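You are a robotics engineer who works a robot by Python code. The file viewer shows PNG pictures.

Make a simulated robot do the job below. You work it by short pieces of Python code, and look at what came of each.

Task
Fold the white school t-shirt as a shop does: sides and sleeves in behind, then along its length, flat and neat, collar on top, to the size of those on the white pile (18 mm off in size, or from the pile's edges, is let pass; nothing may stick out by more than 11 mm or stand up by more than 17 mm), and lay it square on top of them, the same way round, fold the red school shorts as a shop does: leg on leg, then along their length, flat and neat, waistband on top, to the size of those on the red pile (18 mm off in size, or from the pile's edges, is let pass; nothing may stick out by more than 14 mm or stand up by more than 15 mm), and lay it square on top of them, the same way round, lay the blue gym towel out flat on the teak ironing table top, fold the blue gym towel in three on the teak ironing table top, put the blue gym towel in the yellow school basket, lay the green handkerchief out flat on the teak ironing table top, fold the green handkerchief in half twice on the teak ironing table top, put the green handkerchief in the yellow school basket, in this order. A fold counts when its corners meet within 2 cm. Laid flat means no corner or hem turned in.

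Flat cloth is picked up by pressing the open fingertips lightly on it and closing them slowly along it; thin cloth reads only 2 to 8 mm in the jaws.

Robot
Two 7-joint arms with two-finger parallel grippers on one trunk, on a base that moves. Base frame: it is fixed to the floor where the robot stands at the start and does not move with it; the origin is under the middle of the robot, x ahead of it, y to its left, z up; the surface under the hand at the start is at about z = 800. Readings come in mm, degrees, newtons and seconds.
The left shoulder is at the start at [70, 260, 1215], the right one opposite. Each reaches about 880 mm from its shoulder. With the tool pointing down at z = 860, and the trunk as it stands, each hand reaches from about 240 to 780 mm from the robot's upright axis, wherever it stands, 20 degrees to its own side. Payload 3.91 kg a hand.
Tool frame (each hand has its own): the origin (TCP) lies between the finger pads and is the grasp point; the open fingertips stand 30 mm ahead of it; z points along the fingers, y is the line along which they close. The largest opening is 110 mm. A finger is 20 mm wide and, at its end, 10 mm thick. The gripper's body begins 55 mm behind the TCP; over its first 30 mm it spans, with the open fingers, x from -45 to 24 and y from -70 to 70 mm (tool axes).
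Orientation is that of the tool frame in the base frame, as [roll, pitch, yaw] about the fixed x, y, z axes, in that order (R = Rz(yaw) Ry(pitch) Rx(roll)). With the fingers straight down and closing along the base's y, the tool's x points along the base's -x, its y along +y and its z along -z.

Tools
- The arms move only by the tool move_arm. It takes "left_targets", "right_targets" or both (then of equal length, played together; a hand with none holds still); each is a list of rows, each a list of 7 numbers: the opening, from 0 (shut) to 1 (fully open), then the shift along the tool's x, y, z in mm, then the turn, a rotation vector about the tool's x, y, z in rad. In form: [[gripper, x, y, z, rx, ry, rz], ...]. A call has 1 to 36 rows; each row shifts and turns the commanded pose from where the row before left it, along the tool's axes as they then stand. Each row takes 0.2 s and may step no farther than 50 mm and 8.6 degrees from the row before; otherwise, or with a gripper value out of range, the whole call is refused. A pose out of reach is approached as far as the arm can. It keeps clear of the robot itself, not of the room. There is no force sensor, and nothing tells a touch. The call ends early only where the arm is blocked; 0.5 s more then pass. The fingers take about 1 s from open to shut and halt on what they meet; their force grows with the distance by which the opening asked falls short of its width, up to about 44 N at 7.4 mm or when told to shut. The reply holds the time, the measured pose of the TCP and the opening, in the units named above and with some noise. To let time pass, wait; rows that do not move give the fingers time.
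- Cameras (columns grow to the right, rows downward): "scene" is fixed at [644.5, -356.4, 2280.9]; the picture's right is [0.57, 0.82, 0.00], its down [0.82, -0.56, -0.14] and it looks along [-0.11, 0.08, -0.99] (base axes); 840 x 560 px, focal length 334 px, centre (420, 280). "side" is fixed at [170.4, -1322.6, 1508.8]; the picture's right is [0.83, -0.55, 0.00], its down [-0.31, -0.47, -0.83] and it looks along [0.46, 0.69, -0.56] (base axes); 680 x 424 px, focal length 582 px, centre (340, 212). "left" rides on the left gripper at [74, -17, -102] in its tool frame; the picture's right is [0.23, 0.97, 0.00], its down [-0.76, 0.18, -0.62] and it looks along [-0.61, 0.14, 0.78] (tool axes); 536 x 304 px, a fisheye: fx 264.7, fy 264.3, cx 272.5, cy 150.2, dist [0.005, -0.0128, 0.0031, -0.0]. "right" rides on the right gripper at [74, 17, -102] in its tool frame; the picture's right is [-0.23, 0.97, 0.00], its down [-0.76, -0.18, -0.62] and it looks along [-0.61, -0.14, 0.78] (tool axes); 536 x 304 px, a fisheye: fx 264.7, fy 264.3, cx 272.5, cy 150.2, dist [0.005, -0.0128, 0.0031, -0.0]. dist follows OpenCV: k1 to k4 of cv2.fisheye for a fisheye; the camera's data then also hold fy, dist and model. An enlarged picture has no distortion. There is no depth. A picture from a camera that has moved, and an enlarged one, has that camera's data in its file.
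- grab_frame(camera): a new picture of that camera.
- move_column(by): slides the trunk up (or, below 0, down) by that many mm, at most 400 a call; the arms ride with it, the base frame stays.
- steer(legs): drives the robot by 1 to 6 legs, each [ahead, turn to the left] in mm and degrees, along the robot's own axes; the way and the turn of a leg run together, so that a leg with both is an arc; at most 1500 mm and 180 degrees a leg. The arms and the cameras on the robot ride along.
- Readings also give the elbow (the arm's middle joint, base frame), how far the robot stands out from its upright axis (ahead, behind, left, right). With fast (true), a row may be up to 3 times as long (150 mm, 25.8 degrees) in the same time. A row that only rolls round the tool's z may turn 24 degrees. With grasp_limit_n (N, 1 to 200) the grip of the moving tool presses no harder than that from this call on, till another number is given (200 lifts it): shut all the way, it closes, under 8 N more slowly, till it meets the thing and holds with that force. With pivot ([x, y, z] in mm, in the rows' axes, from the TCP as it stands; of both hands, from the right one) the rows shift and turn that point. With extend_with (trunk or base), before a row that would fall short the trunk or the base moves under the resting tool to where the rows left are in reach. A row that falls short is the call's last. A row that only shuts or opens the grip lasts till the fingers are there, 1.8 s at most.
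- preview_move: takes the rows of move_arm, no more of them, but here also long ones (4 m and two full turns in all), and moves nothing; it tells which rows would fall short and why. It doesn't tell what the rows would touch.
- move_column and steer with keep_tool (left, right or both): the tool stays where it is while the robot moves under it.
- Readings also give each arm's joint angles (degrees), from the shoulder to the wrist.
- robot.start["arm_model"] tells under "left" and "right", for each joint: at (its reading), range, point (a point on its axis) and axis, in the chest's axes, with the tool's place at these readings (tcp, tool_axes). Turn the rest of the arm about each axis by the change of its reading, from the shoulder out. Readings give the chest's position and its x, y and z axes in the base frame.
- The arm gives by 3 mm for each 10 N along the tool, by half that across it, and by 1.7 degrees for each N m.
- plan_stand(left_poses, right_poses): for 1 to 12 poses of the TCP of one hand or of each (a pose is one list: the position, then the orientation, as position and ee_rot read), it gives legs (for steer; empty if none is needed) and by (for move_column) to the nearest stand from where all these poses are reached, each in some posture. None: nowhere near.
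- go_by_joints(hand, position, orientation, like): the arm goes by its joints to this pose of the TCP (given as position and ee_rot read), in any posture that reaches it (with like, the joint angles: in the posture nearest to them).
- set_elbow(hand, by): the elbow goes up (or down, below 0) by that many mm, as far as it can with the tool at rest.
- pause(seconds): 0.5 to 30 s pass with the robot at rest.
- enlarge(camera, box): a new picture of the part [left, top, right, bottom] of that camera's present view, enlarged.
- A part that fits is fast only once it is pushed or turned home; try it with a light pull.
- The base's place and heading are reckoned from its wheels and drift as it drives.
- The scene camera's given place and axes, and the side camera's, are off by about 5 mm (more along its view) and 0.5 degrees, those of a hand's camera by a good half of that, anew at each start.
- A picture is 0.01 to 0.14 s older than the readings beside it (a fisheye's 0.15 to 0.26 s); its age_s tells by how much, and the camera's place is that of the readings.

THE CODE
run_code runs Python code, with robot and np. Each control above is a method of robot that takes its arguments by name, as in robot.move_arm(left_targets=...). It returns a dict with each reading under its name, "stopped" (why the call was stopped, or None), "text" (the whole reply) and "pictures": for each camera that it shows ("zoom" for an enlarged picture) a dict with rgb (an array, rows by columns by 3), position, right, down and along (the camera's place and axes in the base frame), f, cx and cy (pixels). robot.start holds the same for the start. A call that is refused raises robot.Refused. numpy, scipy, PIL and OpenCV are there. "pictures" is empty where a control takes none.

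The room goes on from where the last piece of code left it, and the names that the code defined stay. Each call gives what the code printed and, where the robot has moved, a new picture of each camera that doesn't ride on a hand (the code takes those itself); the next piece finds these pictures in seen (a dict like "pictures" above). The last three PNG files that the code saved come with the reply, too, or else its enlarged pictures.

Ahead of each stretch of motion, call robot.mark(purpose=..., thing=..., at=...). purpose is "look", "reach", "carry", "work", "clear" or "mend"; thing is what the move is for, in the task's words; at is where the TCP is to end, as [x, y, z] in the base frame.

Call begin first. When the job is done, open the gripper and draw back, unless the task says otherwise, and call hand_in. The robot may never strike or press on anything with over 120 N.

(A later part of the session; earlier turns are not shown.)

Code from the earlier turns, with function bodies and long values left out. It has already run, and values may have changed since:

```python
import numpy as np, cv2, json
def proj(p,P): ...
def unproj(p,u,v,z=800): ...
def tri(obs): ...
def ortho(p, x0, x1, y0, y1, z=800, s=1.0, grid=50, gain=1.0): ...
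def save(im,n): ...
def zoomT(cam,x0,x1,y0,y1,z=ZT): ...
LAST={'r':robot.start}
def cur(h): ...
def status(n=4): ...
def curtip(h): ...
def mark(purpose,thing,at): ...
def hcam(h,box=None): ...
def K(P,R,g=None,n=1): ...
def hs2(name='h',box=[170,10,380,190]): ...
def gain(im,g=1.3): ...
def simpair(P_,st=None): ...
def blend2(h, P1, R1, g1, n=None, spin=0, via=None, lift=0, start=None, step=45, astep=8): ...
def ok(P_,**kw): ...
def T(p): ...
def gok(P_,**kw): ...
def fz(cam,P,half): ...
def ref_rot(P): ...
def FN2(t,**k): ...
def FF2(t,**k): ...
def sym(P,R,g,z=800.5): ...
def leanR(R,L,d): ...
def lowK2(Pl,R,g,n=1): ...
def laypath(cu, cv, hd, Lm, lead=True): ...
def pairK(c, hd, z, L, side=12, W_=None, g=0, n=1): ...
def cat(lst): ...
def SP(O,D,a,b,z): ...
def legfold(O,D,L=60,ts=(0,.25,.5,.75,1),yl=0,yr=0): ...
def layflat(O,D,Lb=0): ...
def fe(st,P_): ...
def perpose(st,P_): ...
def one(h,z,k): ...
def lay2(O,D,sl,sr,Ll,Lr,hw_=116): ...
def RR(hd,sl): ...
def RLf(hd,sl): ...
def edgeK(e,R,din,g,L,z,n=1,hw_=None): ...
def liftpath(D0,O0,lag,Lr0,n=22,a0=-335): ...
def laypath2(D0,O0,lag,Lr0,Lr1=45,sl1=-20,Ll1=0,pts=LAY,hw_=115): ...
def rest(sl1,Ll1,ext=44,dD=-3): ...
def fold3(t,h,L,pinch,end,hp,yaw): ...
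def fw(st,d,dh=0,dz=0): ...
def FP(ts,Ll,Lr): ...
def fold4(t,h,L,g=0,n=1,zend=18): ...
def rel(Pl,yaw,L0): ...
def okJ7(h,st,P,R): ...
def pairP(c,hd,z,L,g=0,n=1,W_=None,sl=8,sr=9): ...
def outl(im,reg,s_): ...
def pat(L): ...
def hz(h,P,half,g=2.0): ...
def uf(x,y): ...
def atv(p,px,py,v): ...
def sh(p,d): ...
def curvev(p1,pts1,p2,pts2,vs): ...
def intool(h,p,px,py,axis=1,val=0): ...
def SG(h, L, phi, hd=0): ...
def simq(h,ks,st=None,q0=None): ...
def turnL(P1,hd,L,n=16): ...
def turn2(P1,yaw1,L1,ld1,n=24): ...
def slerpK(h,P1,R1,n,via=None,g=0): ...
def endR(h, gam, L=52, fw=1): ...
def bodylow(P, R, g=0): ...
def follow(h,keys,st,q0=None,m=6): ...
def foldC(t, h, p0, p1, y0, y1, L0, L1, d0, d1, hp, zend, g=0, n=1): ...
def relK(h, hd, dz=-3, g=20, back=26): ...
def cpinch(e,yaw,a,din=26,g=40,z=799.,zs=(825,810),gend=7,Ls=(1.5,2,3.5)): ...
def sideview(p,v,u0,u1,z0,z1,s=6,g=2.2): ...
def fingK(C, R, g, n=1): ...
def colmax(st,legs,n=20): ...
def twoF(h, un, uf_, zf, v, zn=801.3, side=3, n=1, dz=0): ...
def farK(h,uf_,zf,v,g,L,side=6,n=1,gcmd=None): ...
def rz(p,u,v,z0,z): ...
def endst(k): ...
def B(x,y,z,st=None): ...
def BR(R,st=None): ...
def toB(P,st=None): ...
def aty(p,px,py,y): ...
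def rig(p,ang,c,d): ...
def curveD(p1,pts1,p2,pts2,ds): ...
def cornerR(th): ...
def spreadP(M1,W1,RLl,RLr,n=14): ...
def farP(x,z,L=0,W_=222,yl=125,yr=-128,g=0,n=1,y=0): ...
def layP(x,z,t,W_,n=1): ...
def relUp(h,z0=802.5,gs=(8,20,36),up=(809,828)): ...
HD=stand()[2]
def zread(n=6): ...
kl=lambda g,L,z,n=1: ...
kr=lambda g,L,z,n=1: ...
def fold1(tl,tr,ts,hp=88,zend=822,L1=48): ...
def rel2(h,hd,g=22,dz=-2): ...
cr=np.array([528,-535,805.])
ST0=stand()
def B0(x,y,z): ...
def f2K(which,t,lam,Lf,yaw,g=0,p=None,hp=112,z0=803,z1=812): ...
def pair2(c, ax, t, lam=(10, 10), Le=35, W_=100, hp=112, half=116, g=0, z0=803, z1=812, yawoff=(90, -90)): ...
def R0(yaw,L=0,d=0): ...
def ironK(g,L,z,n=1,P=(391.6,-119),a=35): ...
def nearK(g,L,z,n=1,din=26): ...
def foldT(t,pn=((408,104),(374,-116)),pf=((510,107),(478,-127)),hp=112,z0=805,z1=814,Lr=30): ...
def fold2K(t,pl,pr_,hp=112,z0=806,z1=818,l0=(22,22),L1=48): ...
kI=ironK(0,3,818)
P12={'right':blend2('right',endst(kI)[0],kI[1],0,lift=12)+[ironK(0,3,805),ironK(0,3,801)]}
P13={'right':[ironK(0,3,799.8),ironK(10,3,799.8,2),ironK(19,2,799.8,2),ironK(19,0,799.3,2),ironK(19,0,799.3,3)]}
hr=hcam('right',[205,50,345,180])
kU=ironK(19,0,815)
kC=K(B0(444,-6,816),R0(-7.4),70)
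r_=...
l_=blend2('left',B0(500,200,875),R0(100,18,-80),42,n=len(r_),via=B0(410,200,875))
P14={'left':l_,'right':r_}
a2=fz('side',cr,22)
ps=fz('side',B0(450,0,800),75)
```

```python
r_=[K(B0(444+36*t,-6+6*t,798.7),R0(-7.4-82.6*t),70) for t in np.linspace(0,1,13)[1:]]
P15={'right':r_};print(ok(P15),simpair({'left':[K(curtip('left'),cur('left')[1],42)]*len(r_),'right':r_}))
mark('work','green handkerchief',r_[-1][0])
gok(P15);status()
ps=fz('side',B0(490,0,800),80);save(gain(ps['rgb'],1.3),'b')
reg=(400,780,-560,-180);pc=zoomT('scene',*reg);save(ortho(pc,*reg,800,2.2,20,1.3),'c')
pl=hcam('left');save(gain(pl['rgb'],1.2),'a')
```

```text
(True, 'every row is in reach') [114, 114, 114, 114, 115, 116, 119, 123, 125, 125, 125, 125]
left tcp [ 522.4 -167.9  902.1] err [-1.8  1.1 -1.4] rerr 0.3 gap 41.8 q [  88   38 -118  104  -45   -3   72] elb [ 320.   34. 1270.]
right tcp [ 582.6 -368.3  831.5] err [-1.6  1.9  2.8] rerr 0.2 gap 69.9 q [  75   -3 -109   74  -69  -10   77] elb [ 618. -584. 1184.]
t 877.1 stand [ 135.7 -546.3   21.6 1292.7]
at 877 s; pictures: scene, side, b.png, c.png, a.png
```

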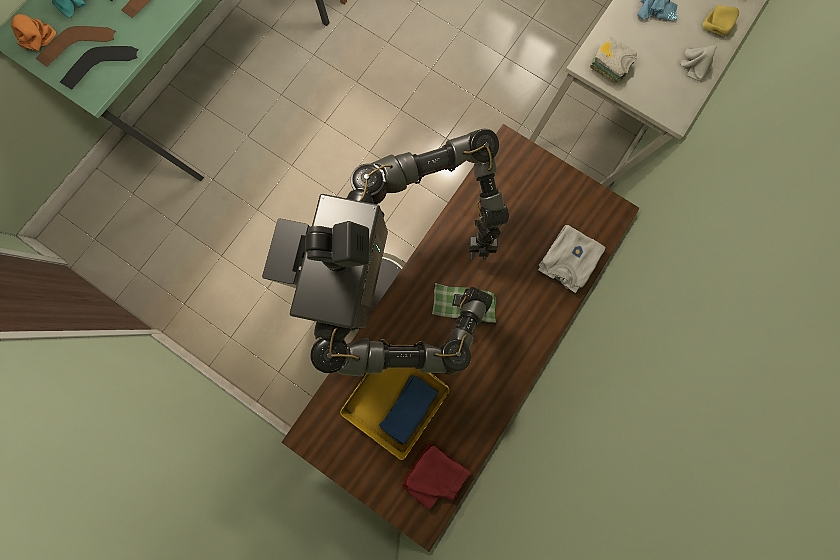

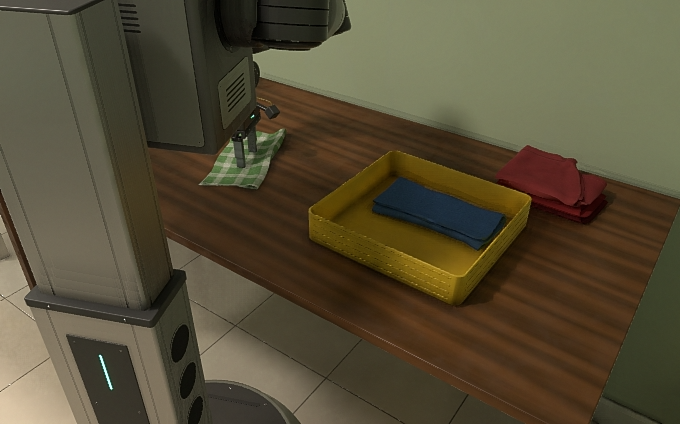

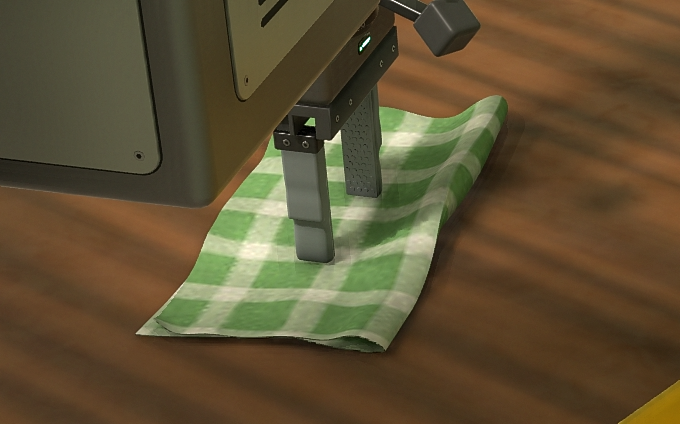

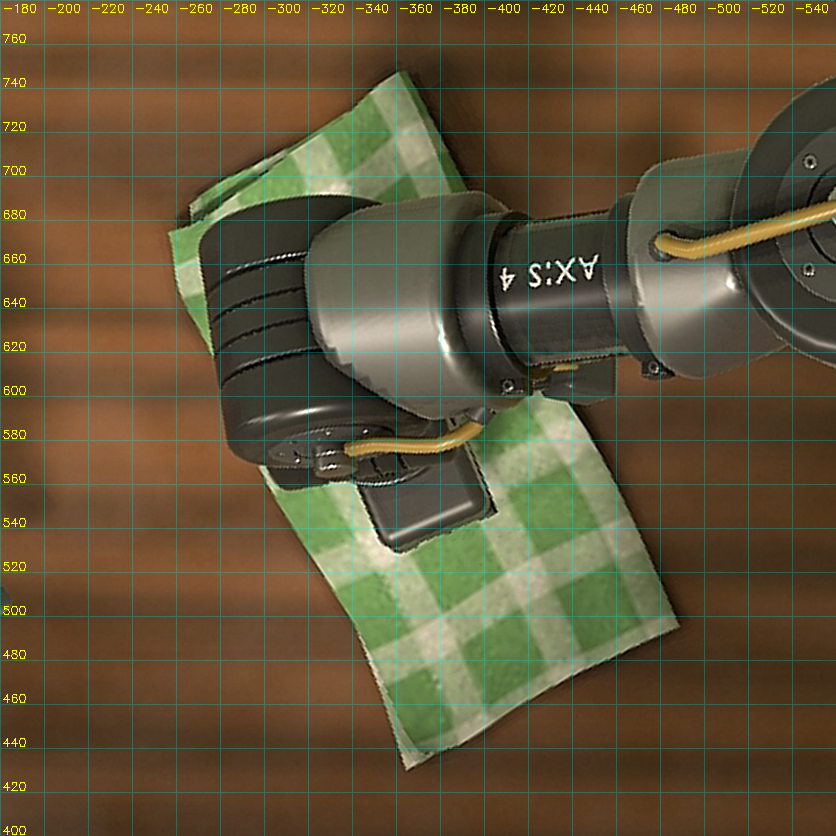

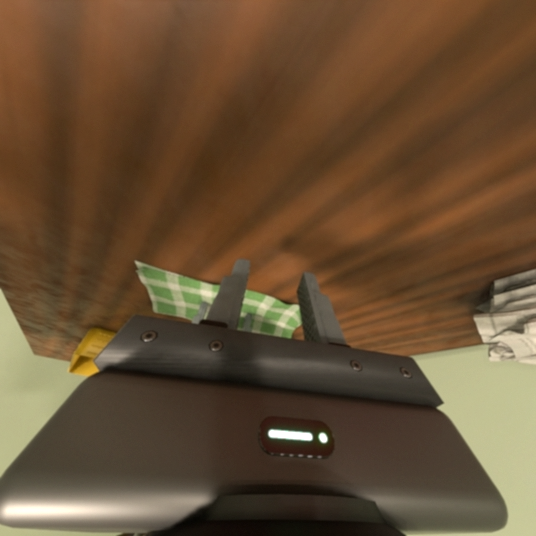

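```python
aN=-131;eN=B0(610,60,0)[:2]
def nearK(g,L,z,n=1,din=24): return edgeK(eN,R0(aN+270),din,g,L,z,n,aN+HD)
kN=nearK(42,1,826);kU=K(curtip('right')+[0,0,22],cur('right')[1],70)
r_=[kU]+blend2('right',B0(600,-150,850),R0(-125,8,90),44,start=endst(kU),n=9,via=B0(510,-110,855))
l_=blend2('left',endst(kN)[0],kN[1],42,n=10,via=B0(590,170,875))
P16={'left':l_,'right':r_};print(ok(P16),simpair(P16),simq('left',l_+[nearK(42,1,799)])[-1])
mark('reach','green handkerchief',nearK(42,1,800)[0])
gok(P16);status()
hl=hcam('left',[195,40,355,190]);hr=hcam('right',[130,30,410,200]);save(np.hstack([gain(hl['rgb'],1.4),gain(hr['rgb'],1.3)]),'a')
a1=fz('side',B0(615,20,805),35);save(gain(a1['rgb'],1.3),'b')
reg=(400,780,-560,-180);pc=zoomT('scene',*reg);save(ortho(pc,*reg,800,2.2,20,1.3),'c')
```

```text
(True, 'every row is in reach') [118, 124, 131, 137, 136, 130, 119, 105, 90, 77] (True, [77, -9, -122, 36, -61, 16, 102])
left tcp [ 682.2 -269.4  856.3] err [ 0.2 -0.6 -0.2] rerr 0.5 gap 41.8 q [  79   -7 -118   42  -64   13  102] elb [ 473. -212. 1215.]
right tcp [ 751.5 -469.6  879.5] err [-1.1 -0.3 -0.2] rerr 0.4 gap 44.0 q [  78   17 -100   65  -67    1   83] elb [ 662. -706. 1215.]
t 880.2 stand [ 135.3 -545.8   21.6 1295.2]
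at 880 s; pictures: scene, side, a.png, b.png, c.png
```

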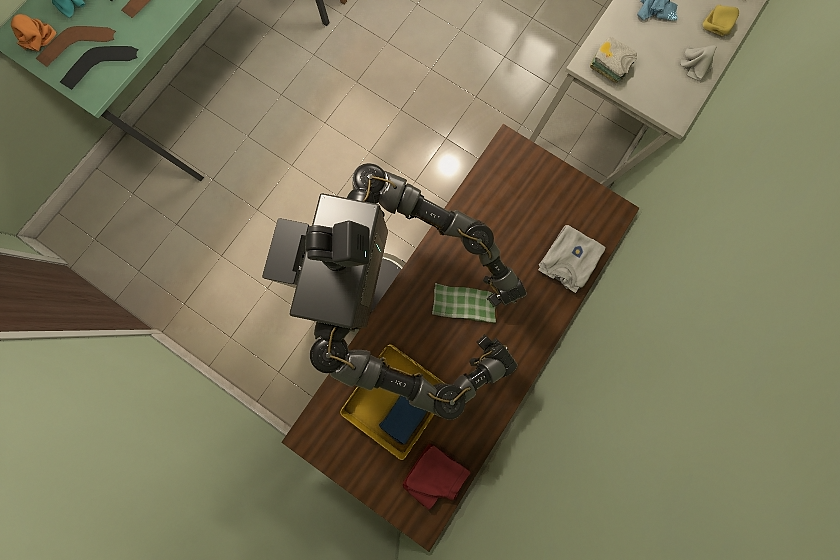

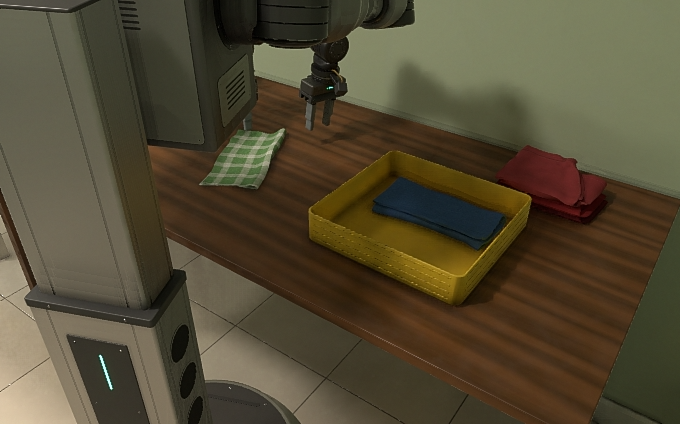

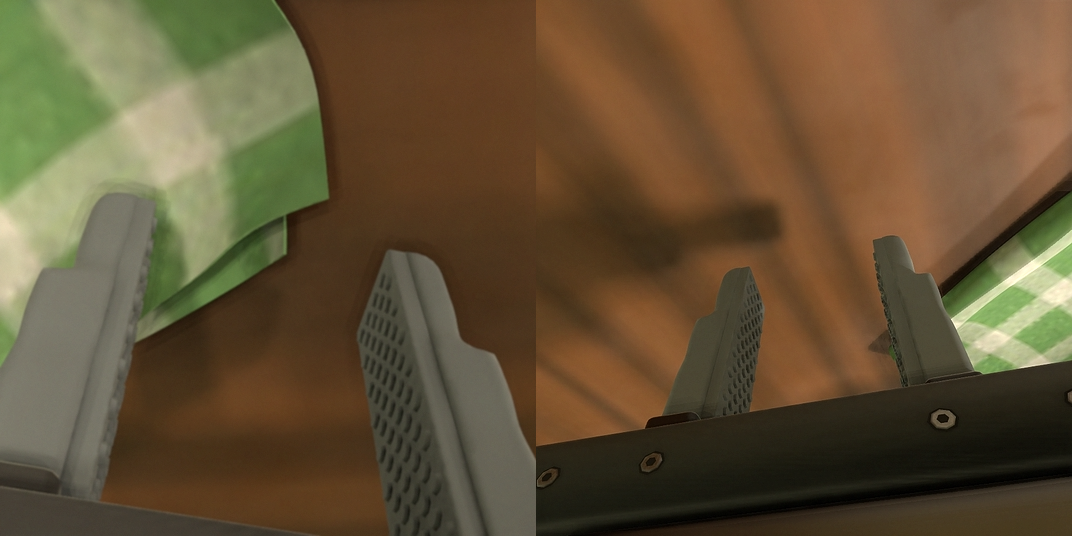

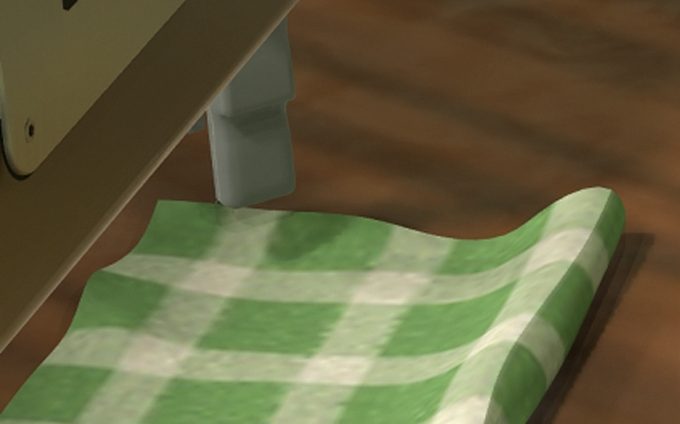

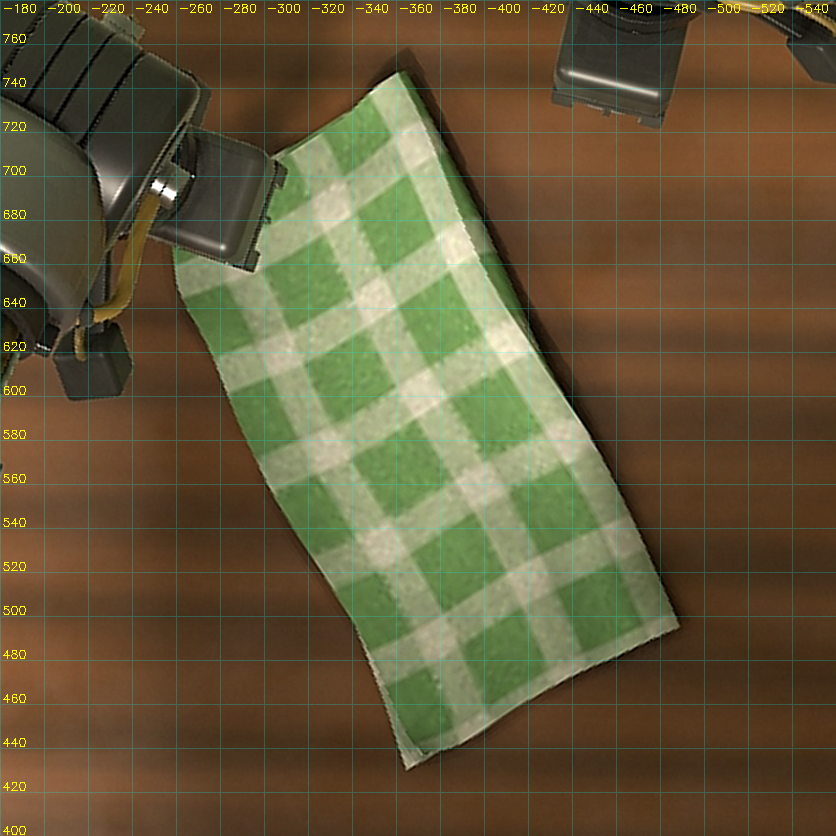

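```python
def toB0(P): return toB(P,ST0)
A_,e=tri([(hl,329,199),(a1,157,200)]);print('A',toB0(A_).round(1),e)
for px in((286,217),(287,252)):
    C_,e=tri([(hl,*px),(a1,218,202)]);print('C',toB0(C_).round(1),e,[toB0(unproj(hl,*px,z)).round() for z in(803,808,813)])
print('bottom far hem',[toB0(unproj(hl,*p,802)).round() for p in((240,285),(190,315),(140,340))])
print('fingers',[toB0(curtip('left')+cur('left')[1][:,1]*s_*21).round() for s_ in(1,-1)])
X,e=tri([(a1,607,188),(pc,*proj(pc,[747,-364,800]))]);print('tube top',toB0(X).round(),e)
```

```text
A [605.6  72.  809.6] [0.5170789923492175, 0.5170789923490983]
C [609.1  59.  806.7] [3.250676154541249, 3.2506761545412504] [array([608.,  61., 803.]), array([606.,  62., 808.]), array([604.,  63., 813.])]
C [614.1  58.1 806.3] [0.001869921838839687, 0.0018699218386881203] [array([616.,  57., 803.]), array([613.,  59., 808.]), array([611.,  60., 813.])]
bottom far hem [array([619.,  44., 802.]), array([620.,  30., 802.]), array([621.,  16., 802.])]
fingers [array([622.,  74., 826.]), array([594.,  42., 827.])]
tube top [629. -53. 817.] [1.9856264165587267, 1.9856264165586437]
at 880 s; pictures: none, as the robot has not moved
```

```python
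eN=B0(609,62,0)[:2]
P17={'left':[nearK(40,1.5,810),nearK(40,1.5,802),nearK(40,1.5,798.3,2),nearK(16,2.7,798.3,6)]}
mark('reach','green handkerchief',P17['left'][-1][0])
gok(P17);status()
hl=hcam('left',[220,65,330,175]);a1=fz('side',B0(605,45,805),22);save(np.hstack([gain(hl['rgb'],1.6)[56:480],gain(a1['rgb'],1.5)]),'a')
```

```text
left tcp [ 675.5 -280.   832.3] err [-0.9 -1.3  3.2] rerr 0.3 gap 14.9 q [  77   -8 -120   40  -61   15  104] elb [ 466. -217. 1196.]
right tcp [ 751.4 -470.   879.8] err [-1.2 -0.8  0.1] rerr 0.4 gap 44.0 q [  79   17 -101   65  -66    2   84] elb [ 665. -702. 1217.]
t 883.2 stand [ 135.8 -546.1   21.6 1294.8]
at 883 s; pictures: scene, side, a.png
```

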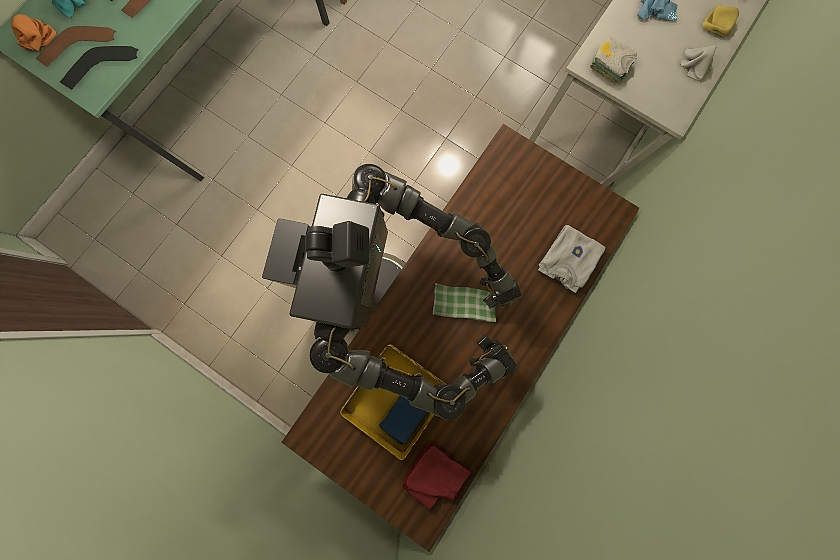

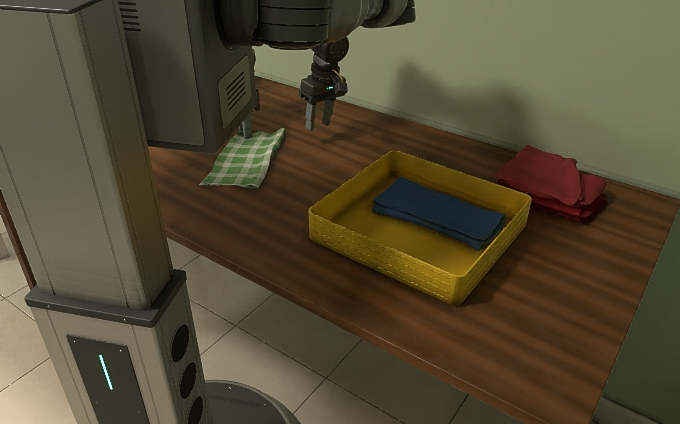

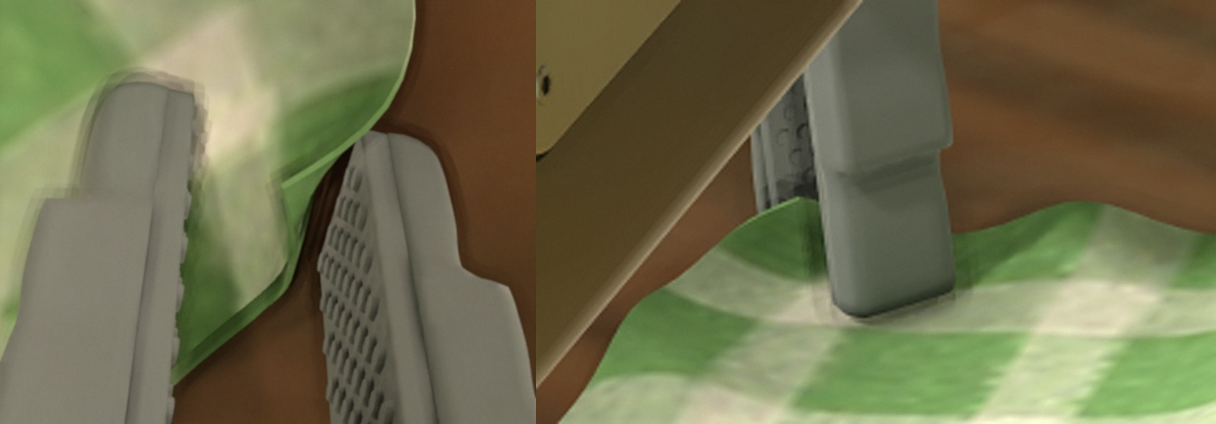

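```python
P18={'left':[nearK(6,3.5,798.5,3),nearK(0,3.5,798.8,3,din=21.5),nearK(0,3.5,799.5,1,din=21.5)]}
gok(P18);status()
pN=toB0(curtip('left'));print(pN)
l_=[K(B0(pN[0],pN[1],808),R0(137,6,-105),0,1),K(B0(pN[0]-2,pN[1],816),R0(128,22,-95),0,2),K(B0(pN[0]-5,pN[1]+1,824),R0(113,42,-88),0,3)]
print(ok({'left':l_}),simq('left',l_))
mark('work','green handkerchief',l_[-1][0])
gok({'left':l_});status()
hl=hcam('left',[200,40,350,180]);a1=fz('side',B0(615,20,805),35);save(np.hstack([gain(hl['rgb'],1.6)[56:480],gain(a1['rgb'],1.5)]),'a')
reg=(560,800,-440,-200);pc=zoomT('scene',*reg);save(ortho(pc,*reg,805,3.2,20,1.3),'c')
```

```text
left tcp [ 673.2 -284.6  831.7] err [-1.5 -1.1  1.6] rerr 0.3 gap 1.7 q [  77   -8 -120   40  -61   15  104] elb [ 467. -220. 1200.]
right tcp [ 751.4 -469.9  879.7] err [-1.2 -0.7 -0. ] rerr 0.4 gap 44.0 q [  79   17 -101   65  -66    2   84] elb [ 665. -702. 1217.]
t 894.9 stand [ 136.  -545.9   21.6 1294.7]
[594.89  45.77 800.11]
(True, 'every row is in reach') [(True, [78, -4, -117, 47, -59, 13, 103]), (True, [77, 9, -111, 59, -47, 15, 93]), (True, [71, 20, -108, 66, -28, 20, 74])]
left tcp [ 660.7 -267.7  845.5] err [-0.4  0.1 -0.8] rerr 0.3 gap 1.7 q [  72   20 -109   67  -27   20   75] elb [ 387.  -55. 1170.]
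right tcp [ 751.5 -469.7  879.2] err [-1.1 -0.5 -0.5] rerr 0.3 gap 44.0 q [  79   17 -101   65  -66    2   84] elb [ 664. -704. 1217.]
t 897.0 stand [ 137.6 -546.2   21.6 1293.8]
at 897 s; pictures: scene, side, a.png, c.png
```

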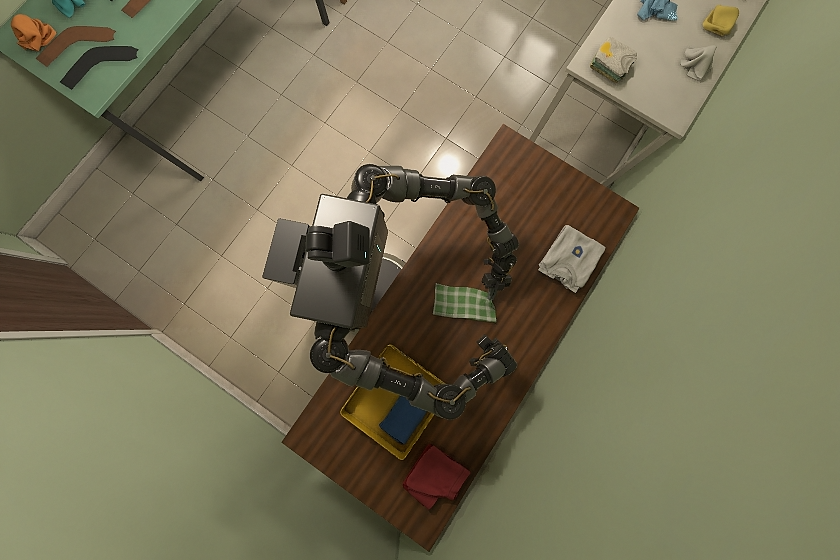

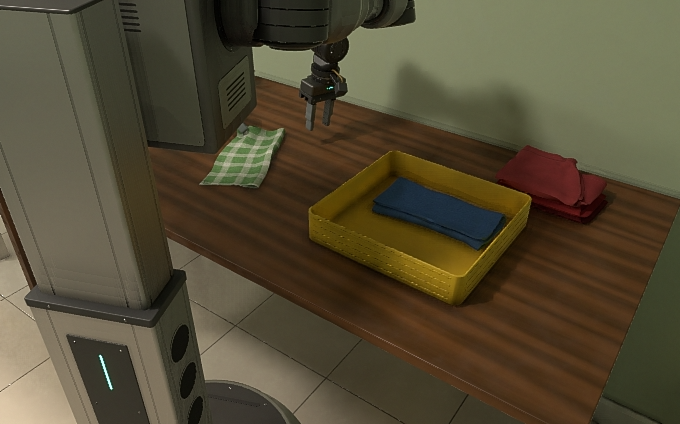

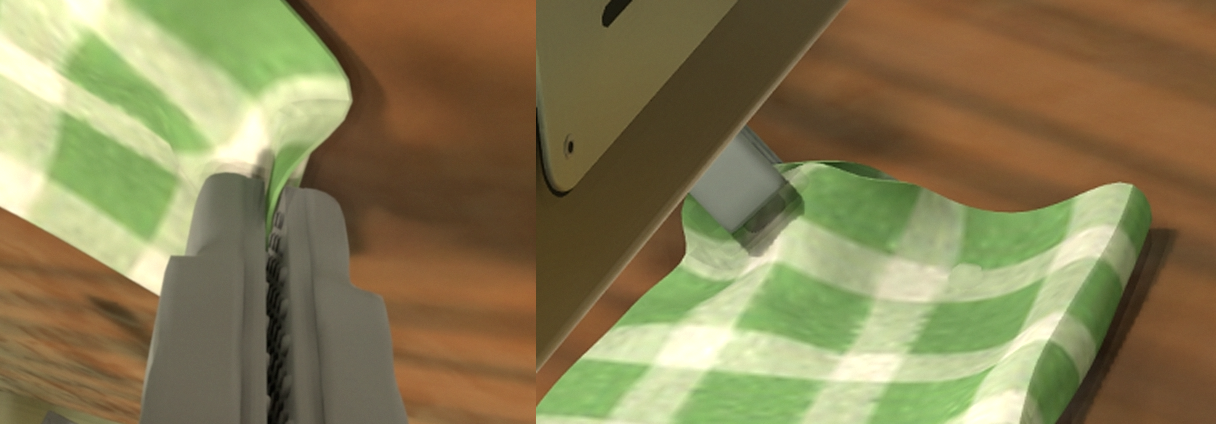

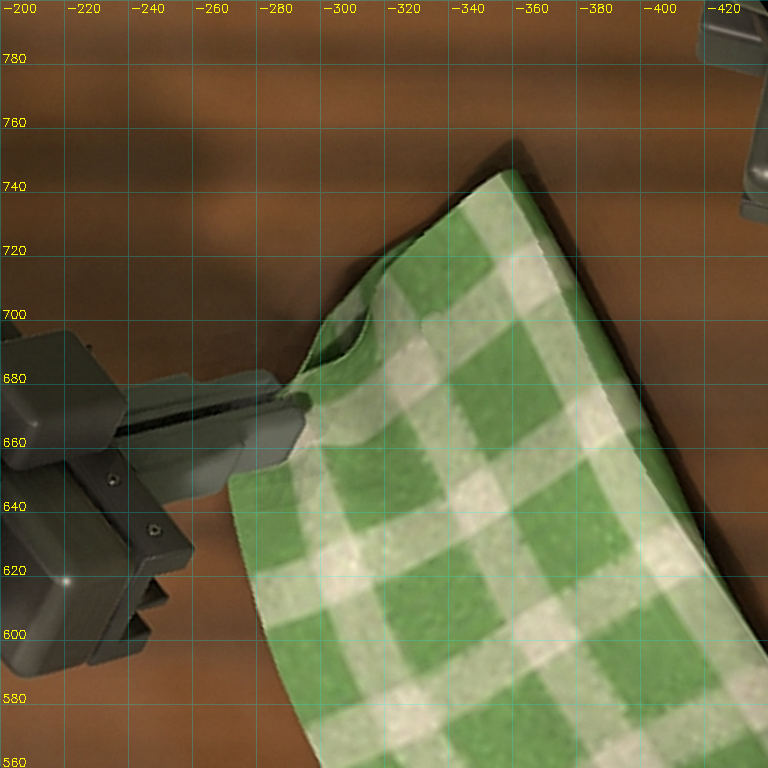

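```python
aF=141;eF=B0(631,-55,0)[:2]
def farK2(g,L,z,n=1,din=27): return edgeK(eF,R0(aF+90),din,g,L,z,n,aF+HD)
kF=farK2(46,1.5,830)
r_=blend2('right',endst(kF)[0],kF[1],46,lift=4)
full=r_+[farK2(46,1.5,799),farK2(0,3,799,din=24)]
print(ok({'right':full}),simpair({'left':[K(curtip('left'),cur('left')[1],0)]*len(full),'right':full}),simq('right',full)[-2:])
```

```text
(True, 'every row is in reach') [133, 102, 72, 51, 50, 35] [(True, [73, -18, -138, 16, -58, 35, 90]), (True, [72, -18, -129, 14, -64, 29, 84])]
at 897 s; pictures: scene, side
```

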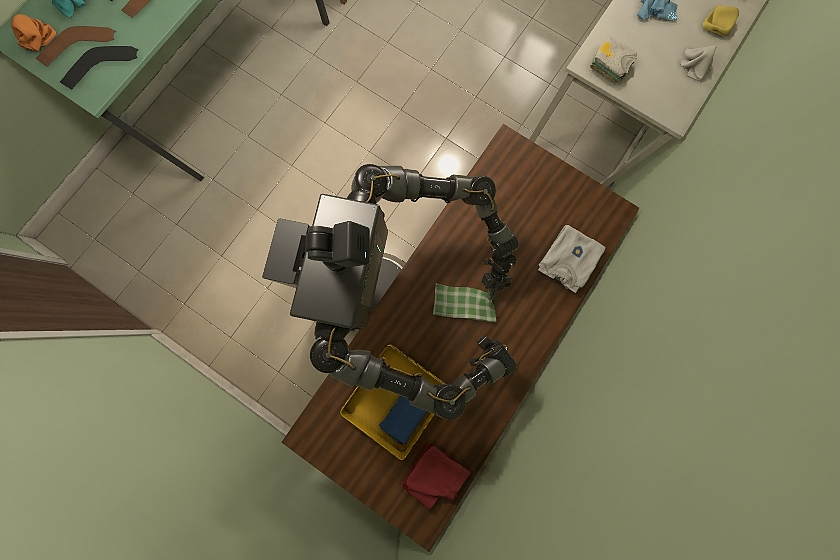

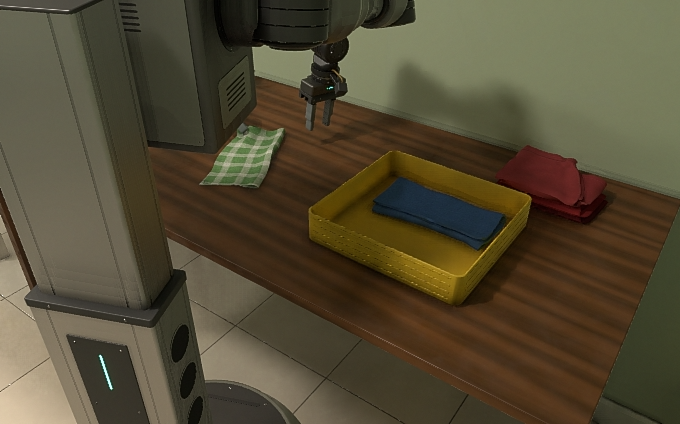

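```python
mark('reach','green handkerchief',farK2(46,1.5,800)[0])
r=robot.move_column(by=-45,keep_tool='both');LAST['r']=r;print(r['stopped']);status()
r_=blend2('right',endst(kF)[0],kF[1],46,lift=4)
print(simq('right',r_+[farK2(46,1.5,799)])[-1])
gok({'right':r_,'left':[K(curtip('left'),cur('left')[1],0)]*len(r_)});status()
hr=hcam('right',[185,40,345,190]);a1=fz('side',B0(620,-30,805),28);save(np.hstack([gain(hr['rgb'],1.5)[56:480],gain(a1['rgb'],1.4)]),'a')
print(proj(hr,[*eF,801])-[0,56],proj(hr,[*eF,815])-[0,56])
```

```text
None
left tcp [ 659.3 -269.6  847.1] err [-1.8 -1.8  0.8] rerr 0.5 gap 1.7 q [  76   23 -107   74  -31   18   78] elb [ 384.  -36. 1156.]
right tcp [ 751.6 -469.4  879.9] err [-1.  -0.1  0.2] rerr 0.3 gap 44.0 q [  83   18 -100   70  -70    3   87] elb [ 673. -712. 1200.]
t 898.5 stand [ 136.6 -546.2   21.6 1249.2]
(True, [78, -13, -116, 23, -70, 18, 80])
left tcp [ 660.1 -268.8  847.3] err [-0.9 -1.   1. ] rerr 0.4 gap 1.7 q [  76   23 -107   74  -31   18   78] elb [ 384.  -39. 1154.]
right tcp [ 742.  -364.2  861.8] err [0.2 0.5 0.9] rerr 0.3 gap 45.3 q [  82   -9 -111   34  -72   14   85] elb [ 604. -547. 1187.]
t 900.3 stand [ 135.3 -546.1   21.6 1248.7]
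[277.75 149.97] [278.38 179.6 ]
at 900 s; pictures: scene, side, a.png
```

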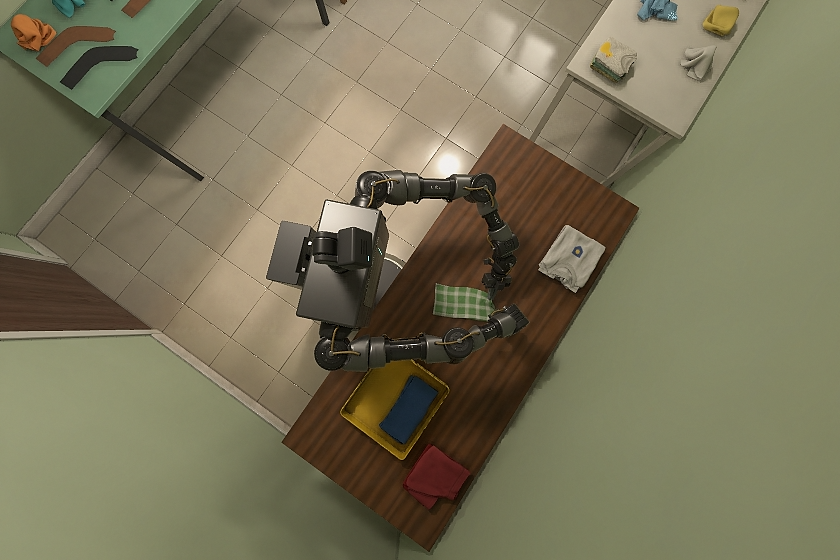

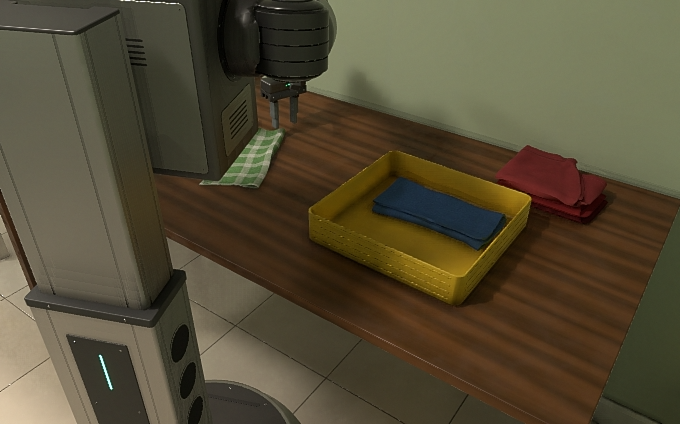

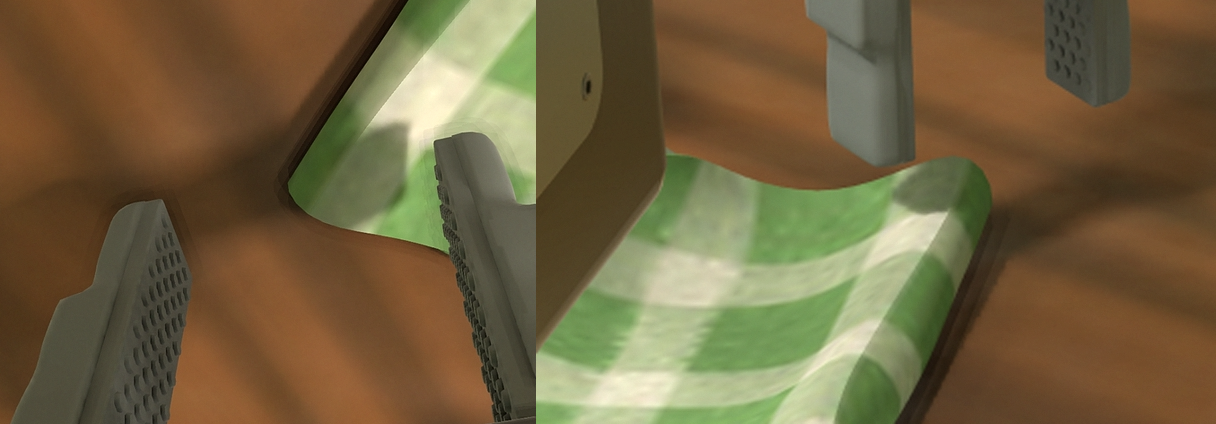

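```python
X=unproj(hr,288,188+56,812);print(toB0(X).round(1))
eF=X[:2]
P19={'right':[farK2(44,1.5,815),farK2(44,1.5,803,2),farK2(44,1.5,798.3,2),farK2(17,2.7,798.3,6)]}
print(simpair({'left':[K(curtip('left'),cur('left')[1],0)]*4,'right':P19['right']}))
gok(P19);status()
hr=hcam('right',[210,65,320,175]);a1=fz('side',B0(620,-35,805),22);save(np.hstack([gain(hr['rgb'],1.6)[56:480],gain(a1['rgb'],1.4)]),'a')
```

```text
[632.6 -51.2 812. ]
[45, 45, 46, 36]
left tcp [ 659.9 -269.2  847.6] err [-1.2 -1.4  1.3] rerr 0.3 gap 1.7 q [  76   23 -107   74  -30   18   78] elb [ 384.  -39. 1154.]
right tcp [ 729.4 -355.3  831.1] err [0.8 1.1 2. ] rerr 0.5 gap 16.5 q [  79  -12 -117   28  -68   19   85] elb [ 587. -529. 1166.]
t 903.7 stand [ 135.3 -546.5   21.6 1249.1]
at 904 s; pictures: scene, side, a.png
```

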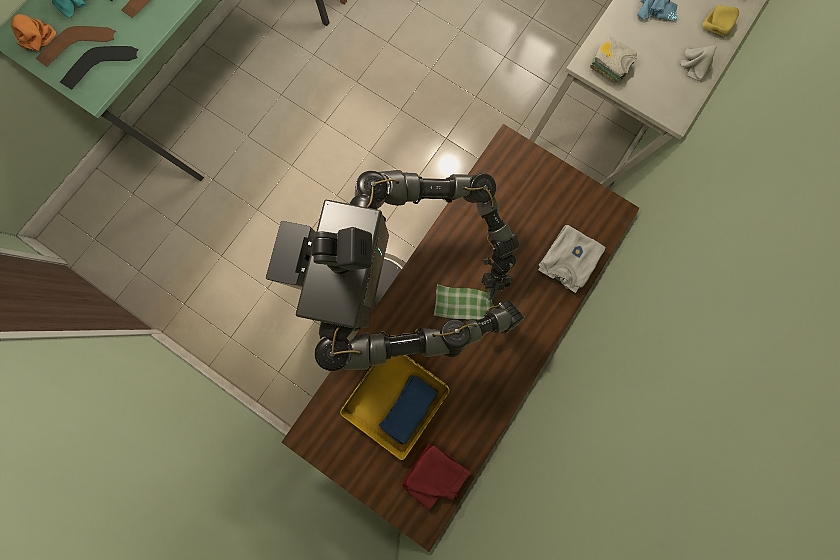

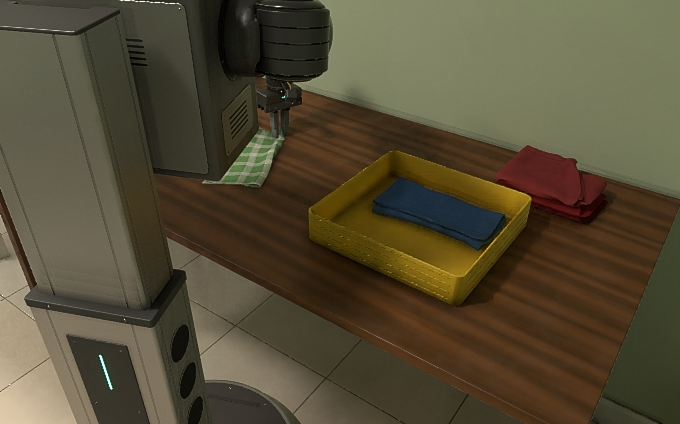

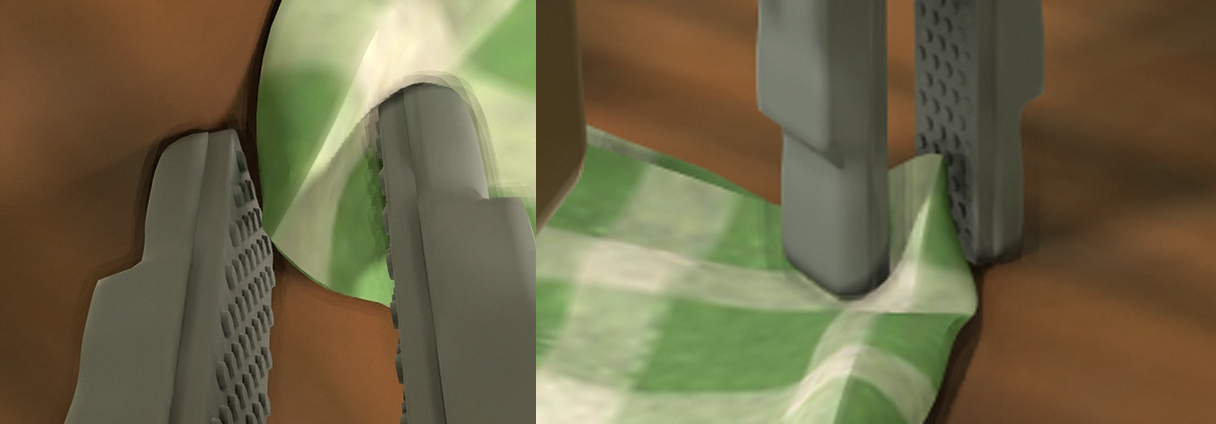

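```python
P20={'right':[farK2(6,3.5,798.5,3),farK2(0,3.5,798.8,3,din=24.5),farK2(0,3.5,799.5,1,din=24.5)]}
gok(P20);status()
pF=toB0(curtip('right'));print(pF)
reg=(400,780,-560,-180);pc=zoomT('scene',*reg);save(ortho(pc,*reg,800,2.2,20,1.3),'c')
def fold2K(t,pl,pr_,hp=113,z0=806,z1=820,L1=48,ax=6):
    th=np.pi*t;c=(1-np.cos(th))/2;z=z0+(z1-z0)*c+hp*np.sin(th);out={}
    for h,p,s_,l_ in(('left',pl,1,42),('right',pr_,-1,4)):
        P=np.array(p[0],float)+(np.array(p[1],float)-p[0])*c
        lv=np.array([L1*.707*max(0,2*t-1)**1.2,-s_*np.interp(t,[0,.3,.6,1],[l_,36 if s_<0 else 40,40,L1*.707])])
        yw=s_*(135-90*t)+ax
        if s_>0: yw=min(yw,113)
        out[h]=K(B0(*P,z),R0(yw,np.linalg.norm(lv),np.degrees(np.arctan2(lv[1],lv[0]))+ax),0)
    return out
PL,PRr=((591,47),(365,39)),(pF[:2]-[2,0],(375,-47))
PF=cat([fold2K(t,PL,PRr) for t in np.linspace(0.06,1,18)])
print(ok(PF),simpair(PF))
for h in PF: print(simq(h,PF[h])[::4],simq(h,PF[h])[-1])
```

```text
left tcp [ 660.1 -269.2  847.5] err [-0.9 -1.4  1.2] rerr 0.3 gap 1.7 q [  76   23 -107   74  -31   18   78] elb [ 384.  -39. 1154.]
right tcp [ 722.5 -354.6  832.7] err [-0.8  0.2  2.6] rerr 0.4 gap 2.2 q [  79  -12 -115   30  -69   18   86] elb [ 588. -534. 1169.]
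t 905.5 stand [ 135.6 -546.3   21.6 1249.1]
[613.56 -35.8  800.11]
(True, 'every row is in reach') [48, 60, 64, 65, 65, 66, 66, 66, 66, 67, 67, 67, 66, 66, 66, 66, 65, 64]
[(True, [76, 24, -107, 77, -29, 14, 78]), (True, [83, 30, -104, 95, -35, 6, 87]), (True, [86, 34, -105, 113, -35, -4, 79]), (True, [81, 33, -110, 132, -33, -37, 61]), (True, [36, 36, -92, 133, 4, -68, -27])] (True, [16, 31, -81, 130, 33, -64, -75])
[(True, [80, 1, -101, 51, -68, 7, 84]), (True, [79, 22, -90, 79, -57, 12, 71]), (True, [78, 32, -89, 102, -53, 7, 62]), (True, [71, 38, -92, 126, -44, -22, 45]), (True, [46, 41, -91, 131, -19, -51, -11])] (True, [35, 41, -89, 129, -3, -53, -37])
at 906 s; pictures: scene, side, c.png
```

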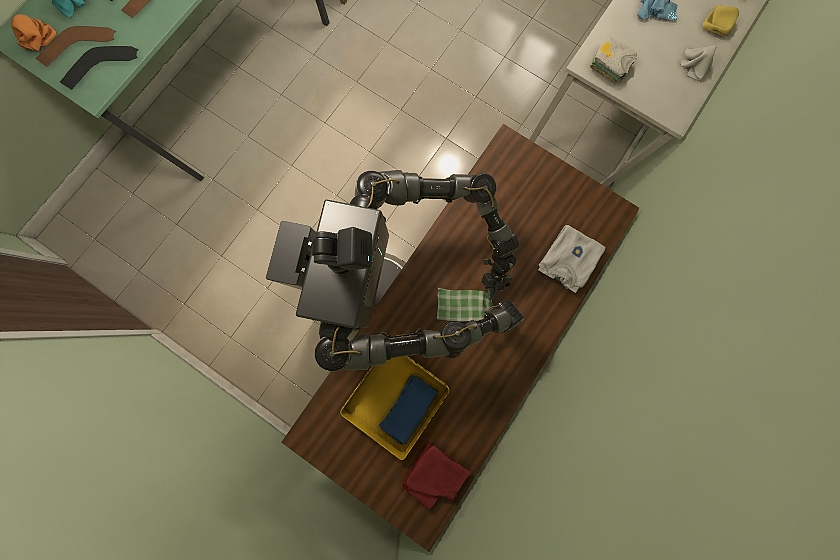

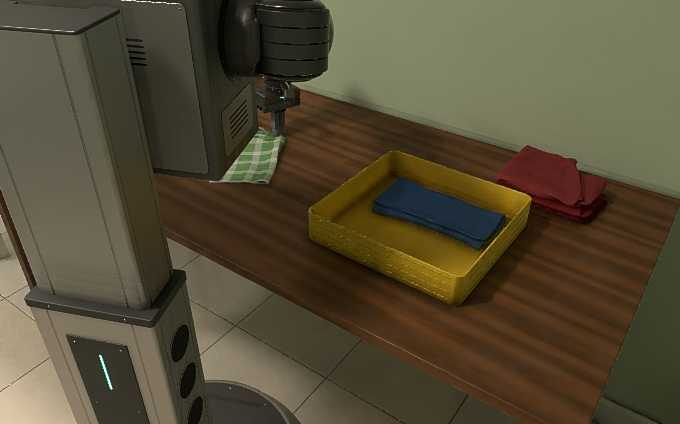

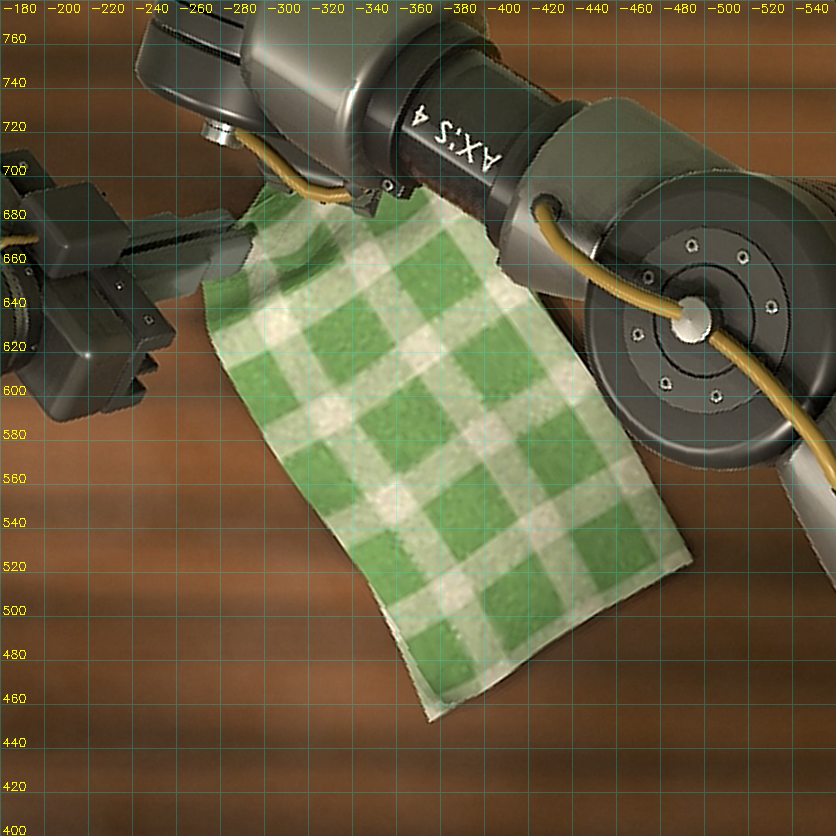

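```python
def f2(t,pl,pr_,**kw):
    o=fold2K(t,pl,pr_,ax=9,**kw);d=B0(9*np.sin(np.pi*t),1.5*np.sin(np.pi*t),0)-B0(0,0,0)
    return {h:(k[0]+d,)+k[1:] for h,k in o.items()}
PL,PRr=((591,47),(382,23)),((611.5,-36),(398,-64))
PF=cat([f2(t,PL,PRr,hp=110) for t in np.linspace(0.06,.89,16)])
print(ok(PF),simpair(PF))
mark('work','green handkerchief',f2(1,PL,PRr)['left'][0])
gok(PF);status()
s=hs2('a',[120,0,420,200]);ps=fz('side',B0(440,-20,820),60);save(gain(ps['rgb'],1.3),'b')
reg=(400,700,-540,-240);pc=zoomT('scene',*reg);save(ortho(pc,*reg,800,2.8,20,1.3),'c')
```

```text
(True, 'every row is in reach') [50, 62, 64, 65, 66, 67, 67, 67, 68, 68, 68, 68, 68, 68, 68, 68]
left tcp [ 471.7 -372.3  878.3] err [-2.1 -0.4 -0.3] rerr 0.2 gap 1.9 q [  66   28 -111  132  -22  -65   31] elb [ 341.  -26. 1100.]
right tcp [ 536.6 -475.8  879. ] err [-1.5 -0.   0.4] rerr 0.3 gap 2.2 q [  63   42 -101  128  -25  -38    8] elb [ 629. -882. 1104.]
t 910.4 stand [ 136.6 -546.9   21.6 1251.3]
at 910 s; pictures: scene, side, a.png, b.png, c.png
```

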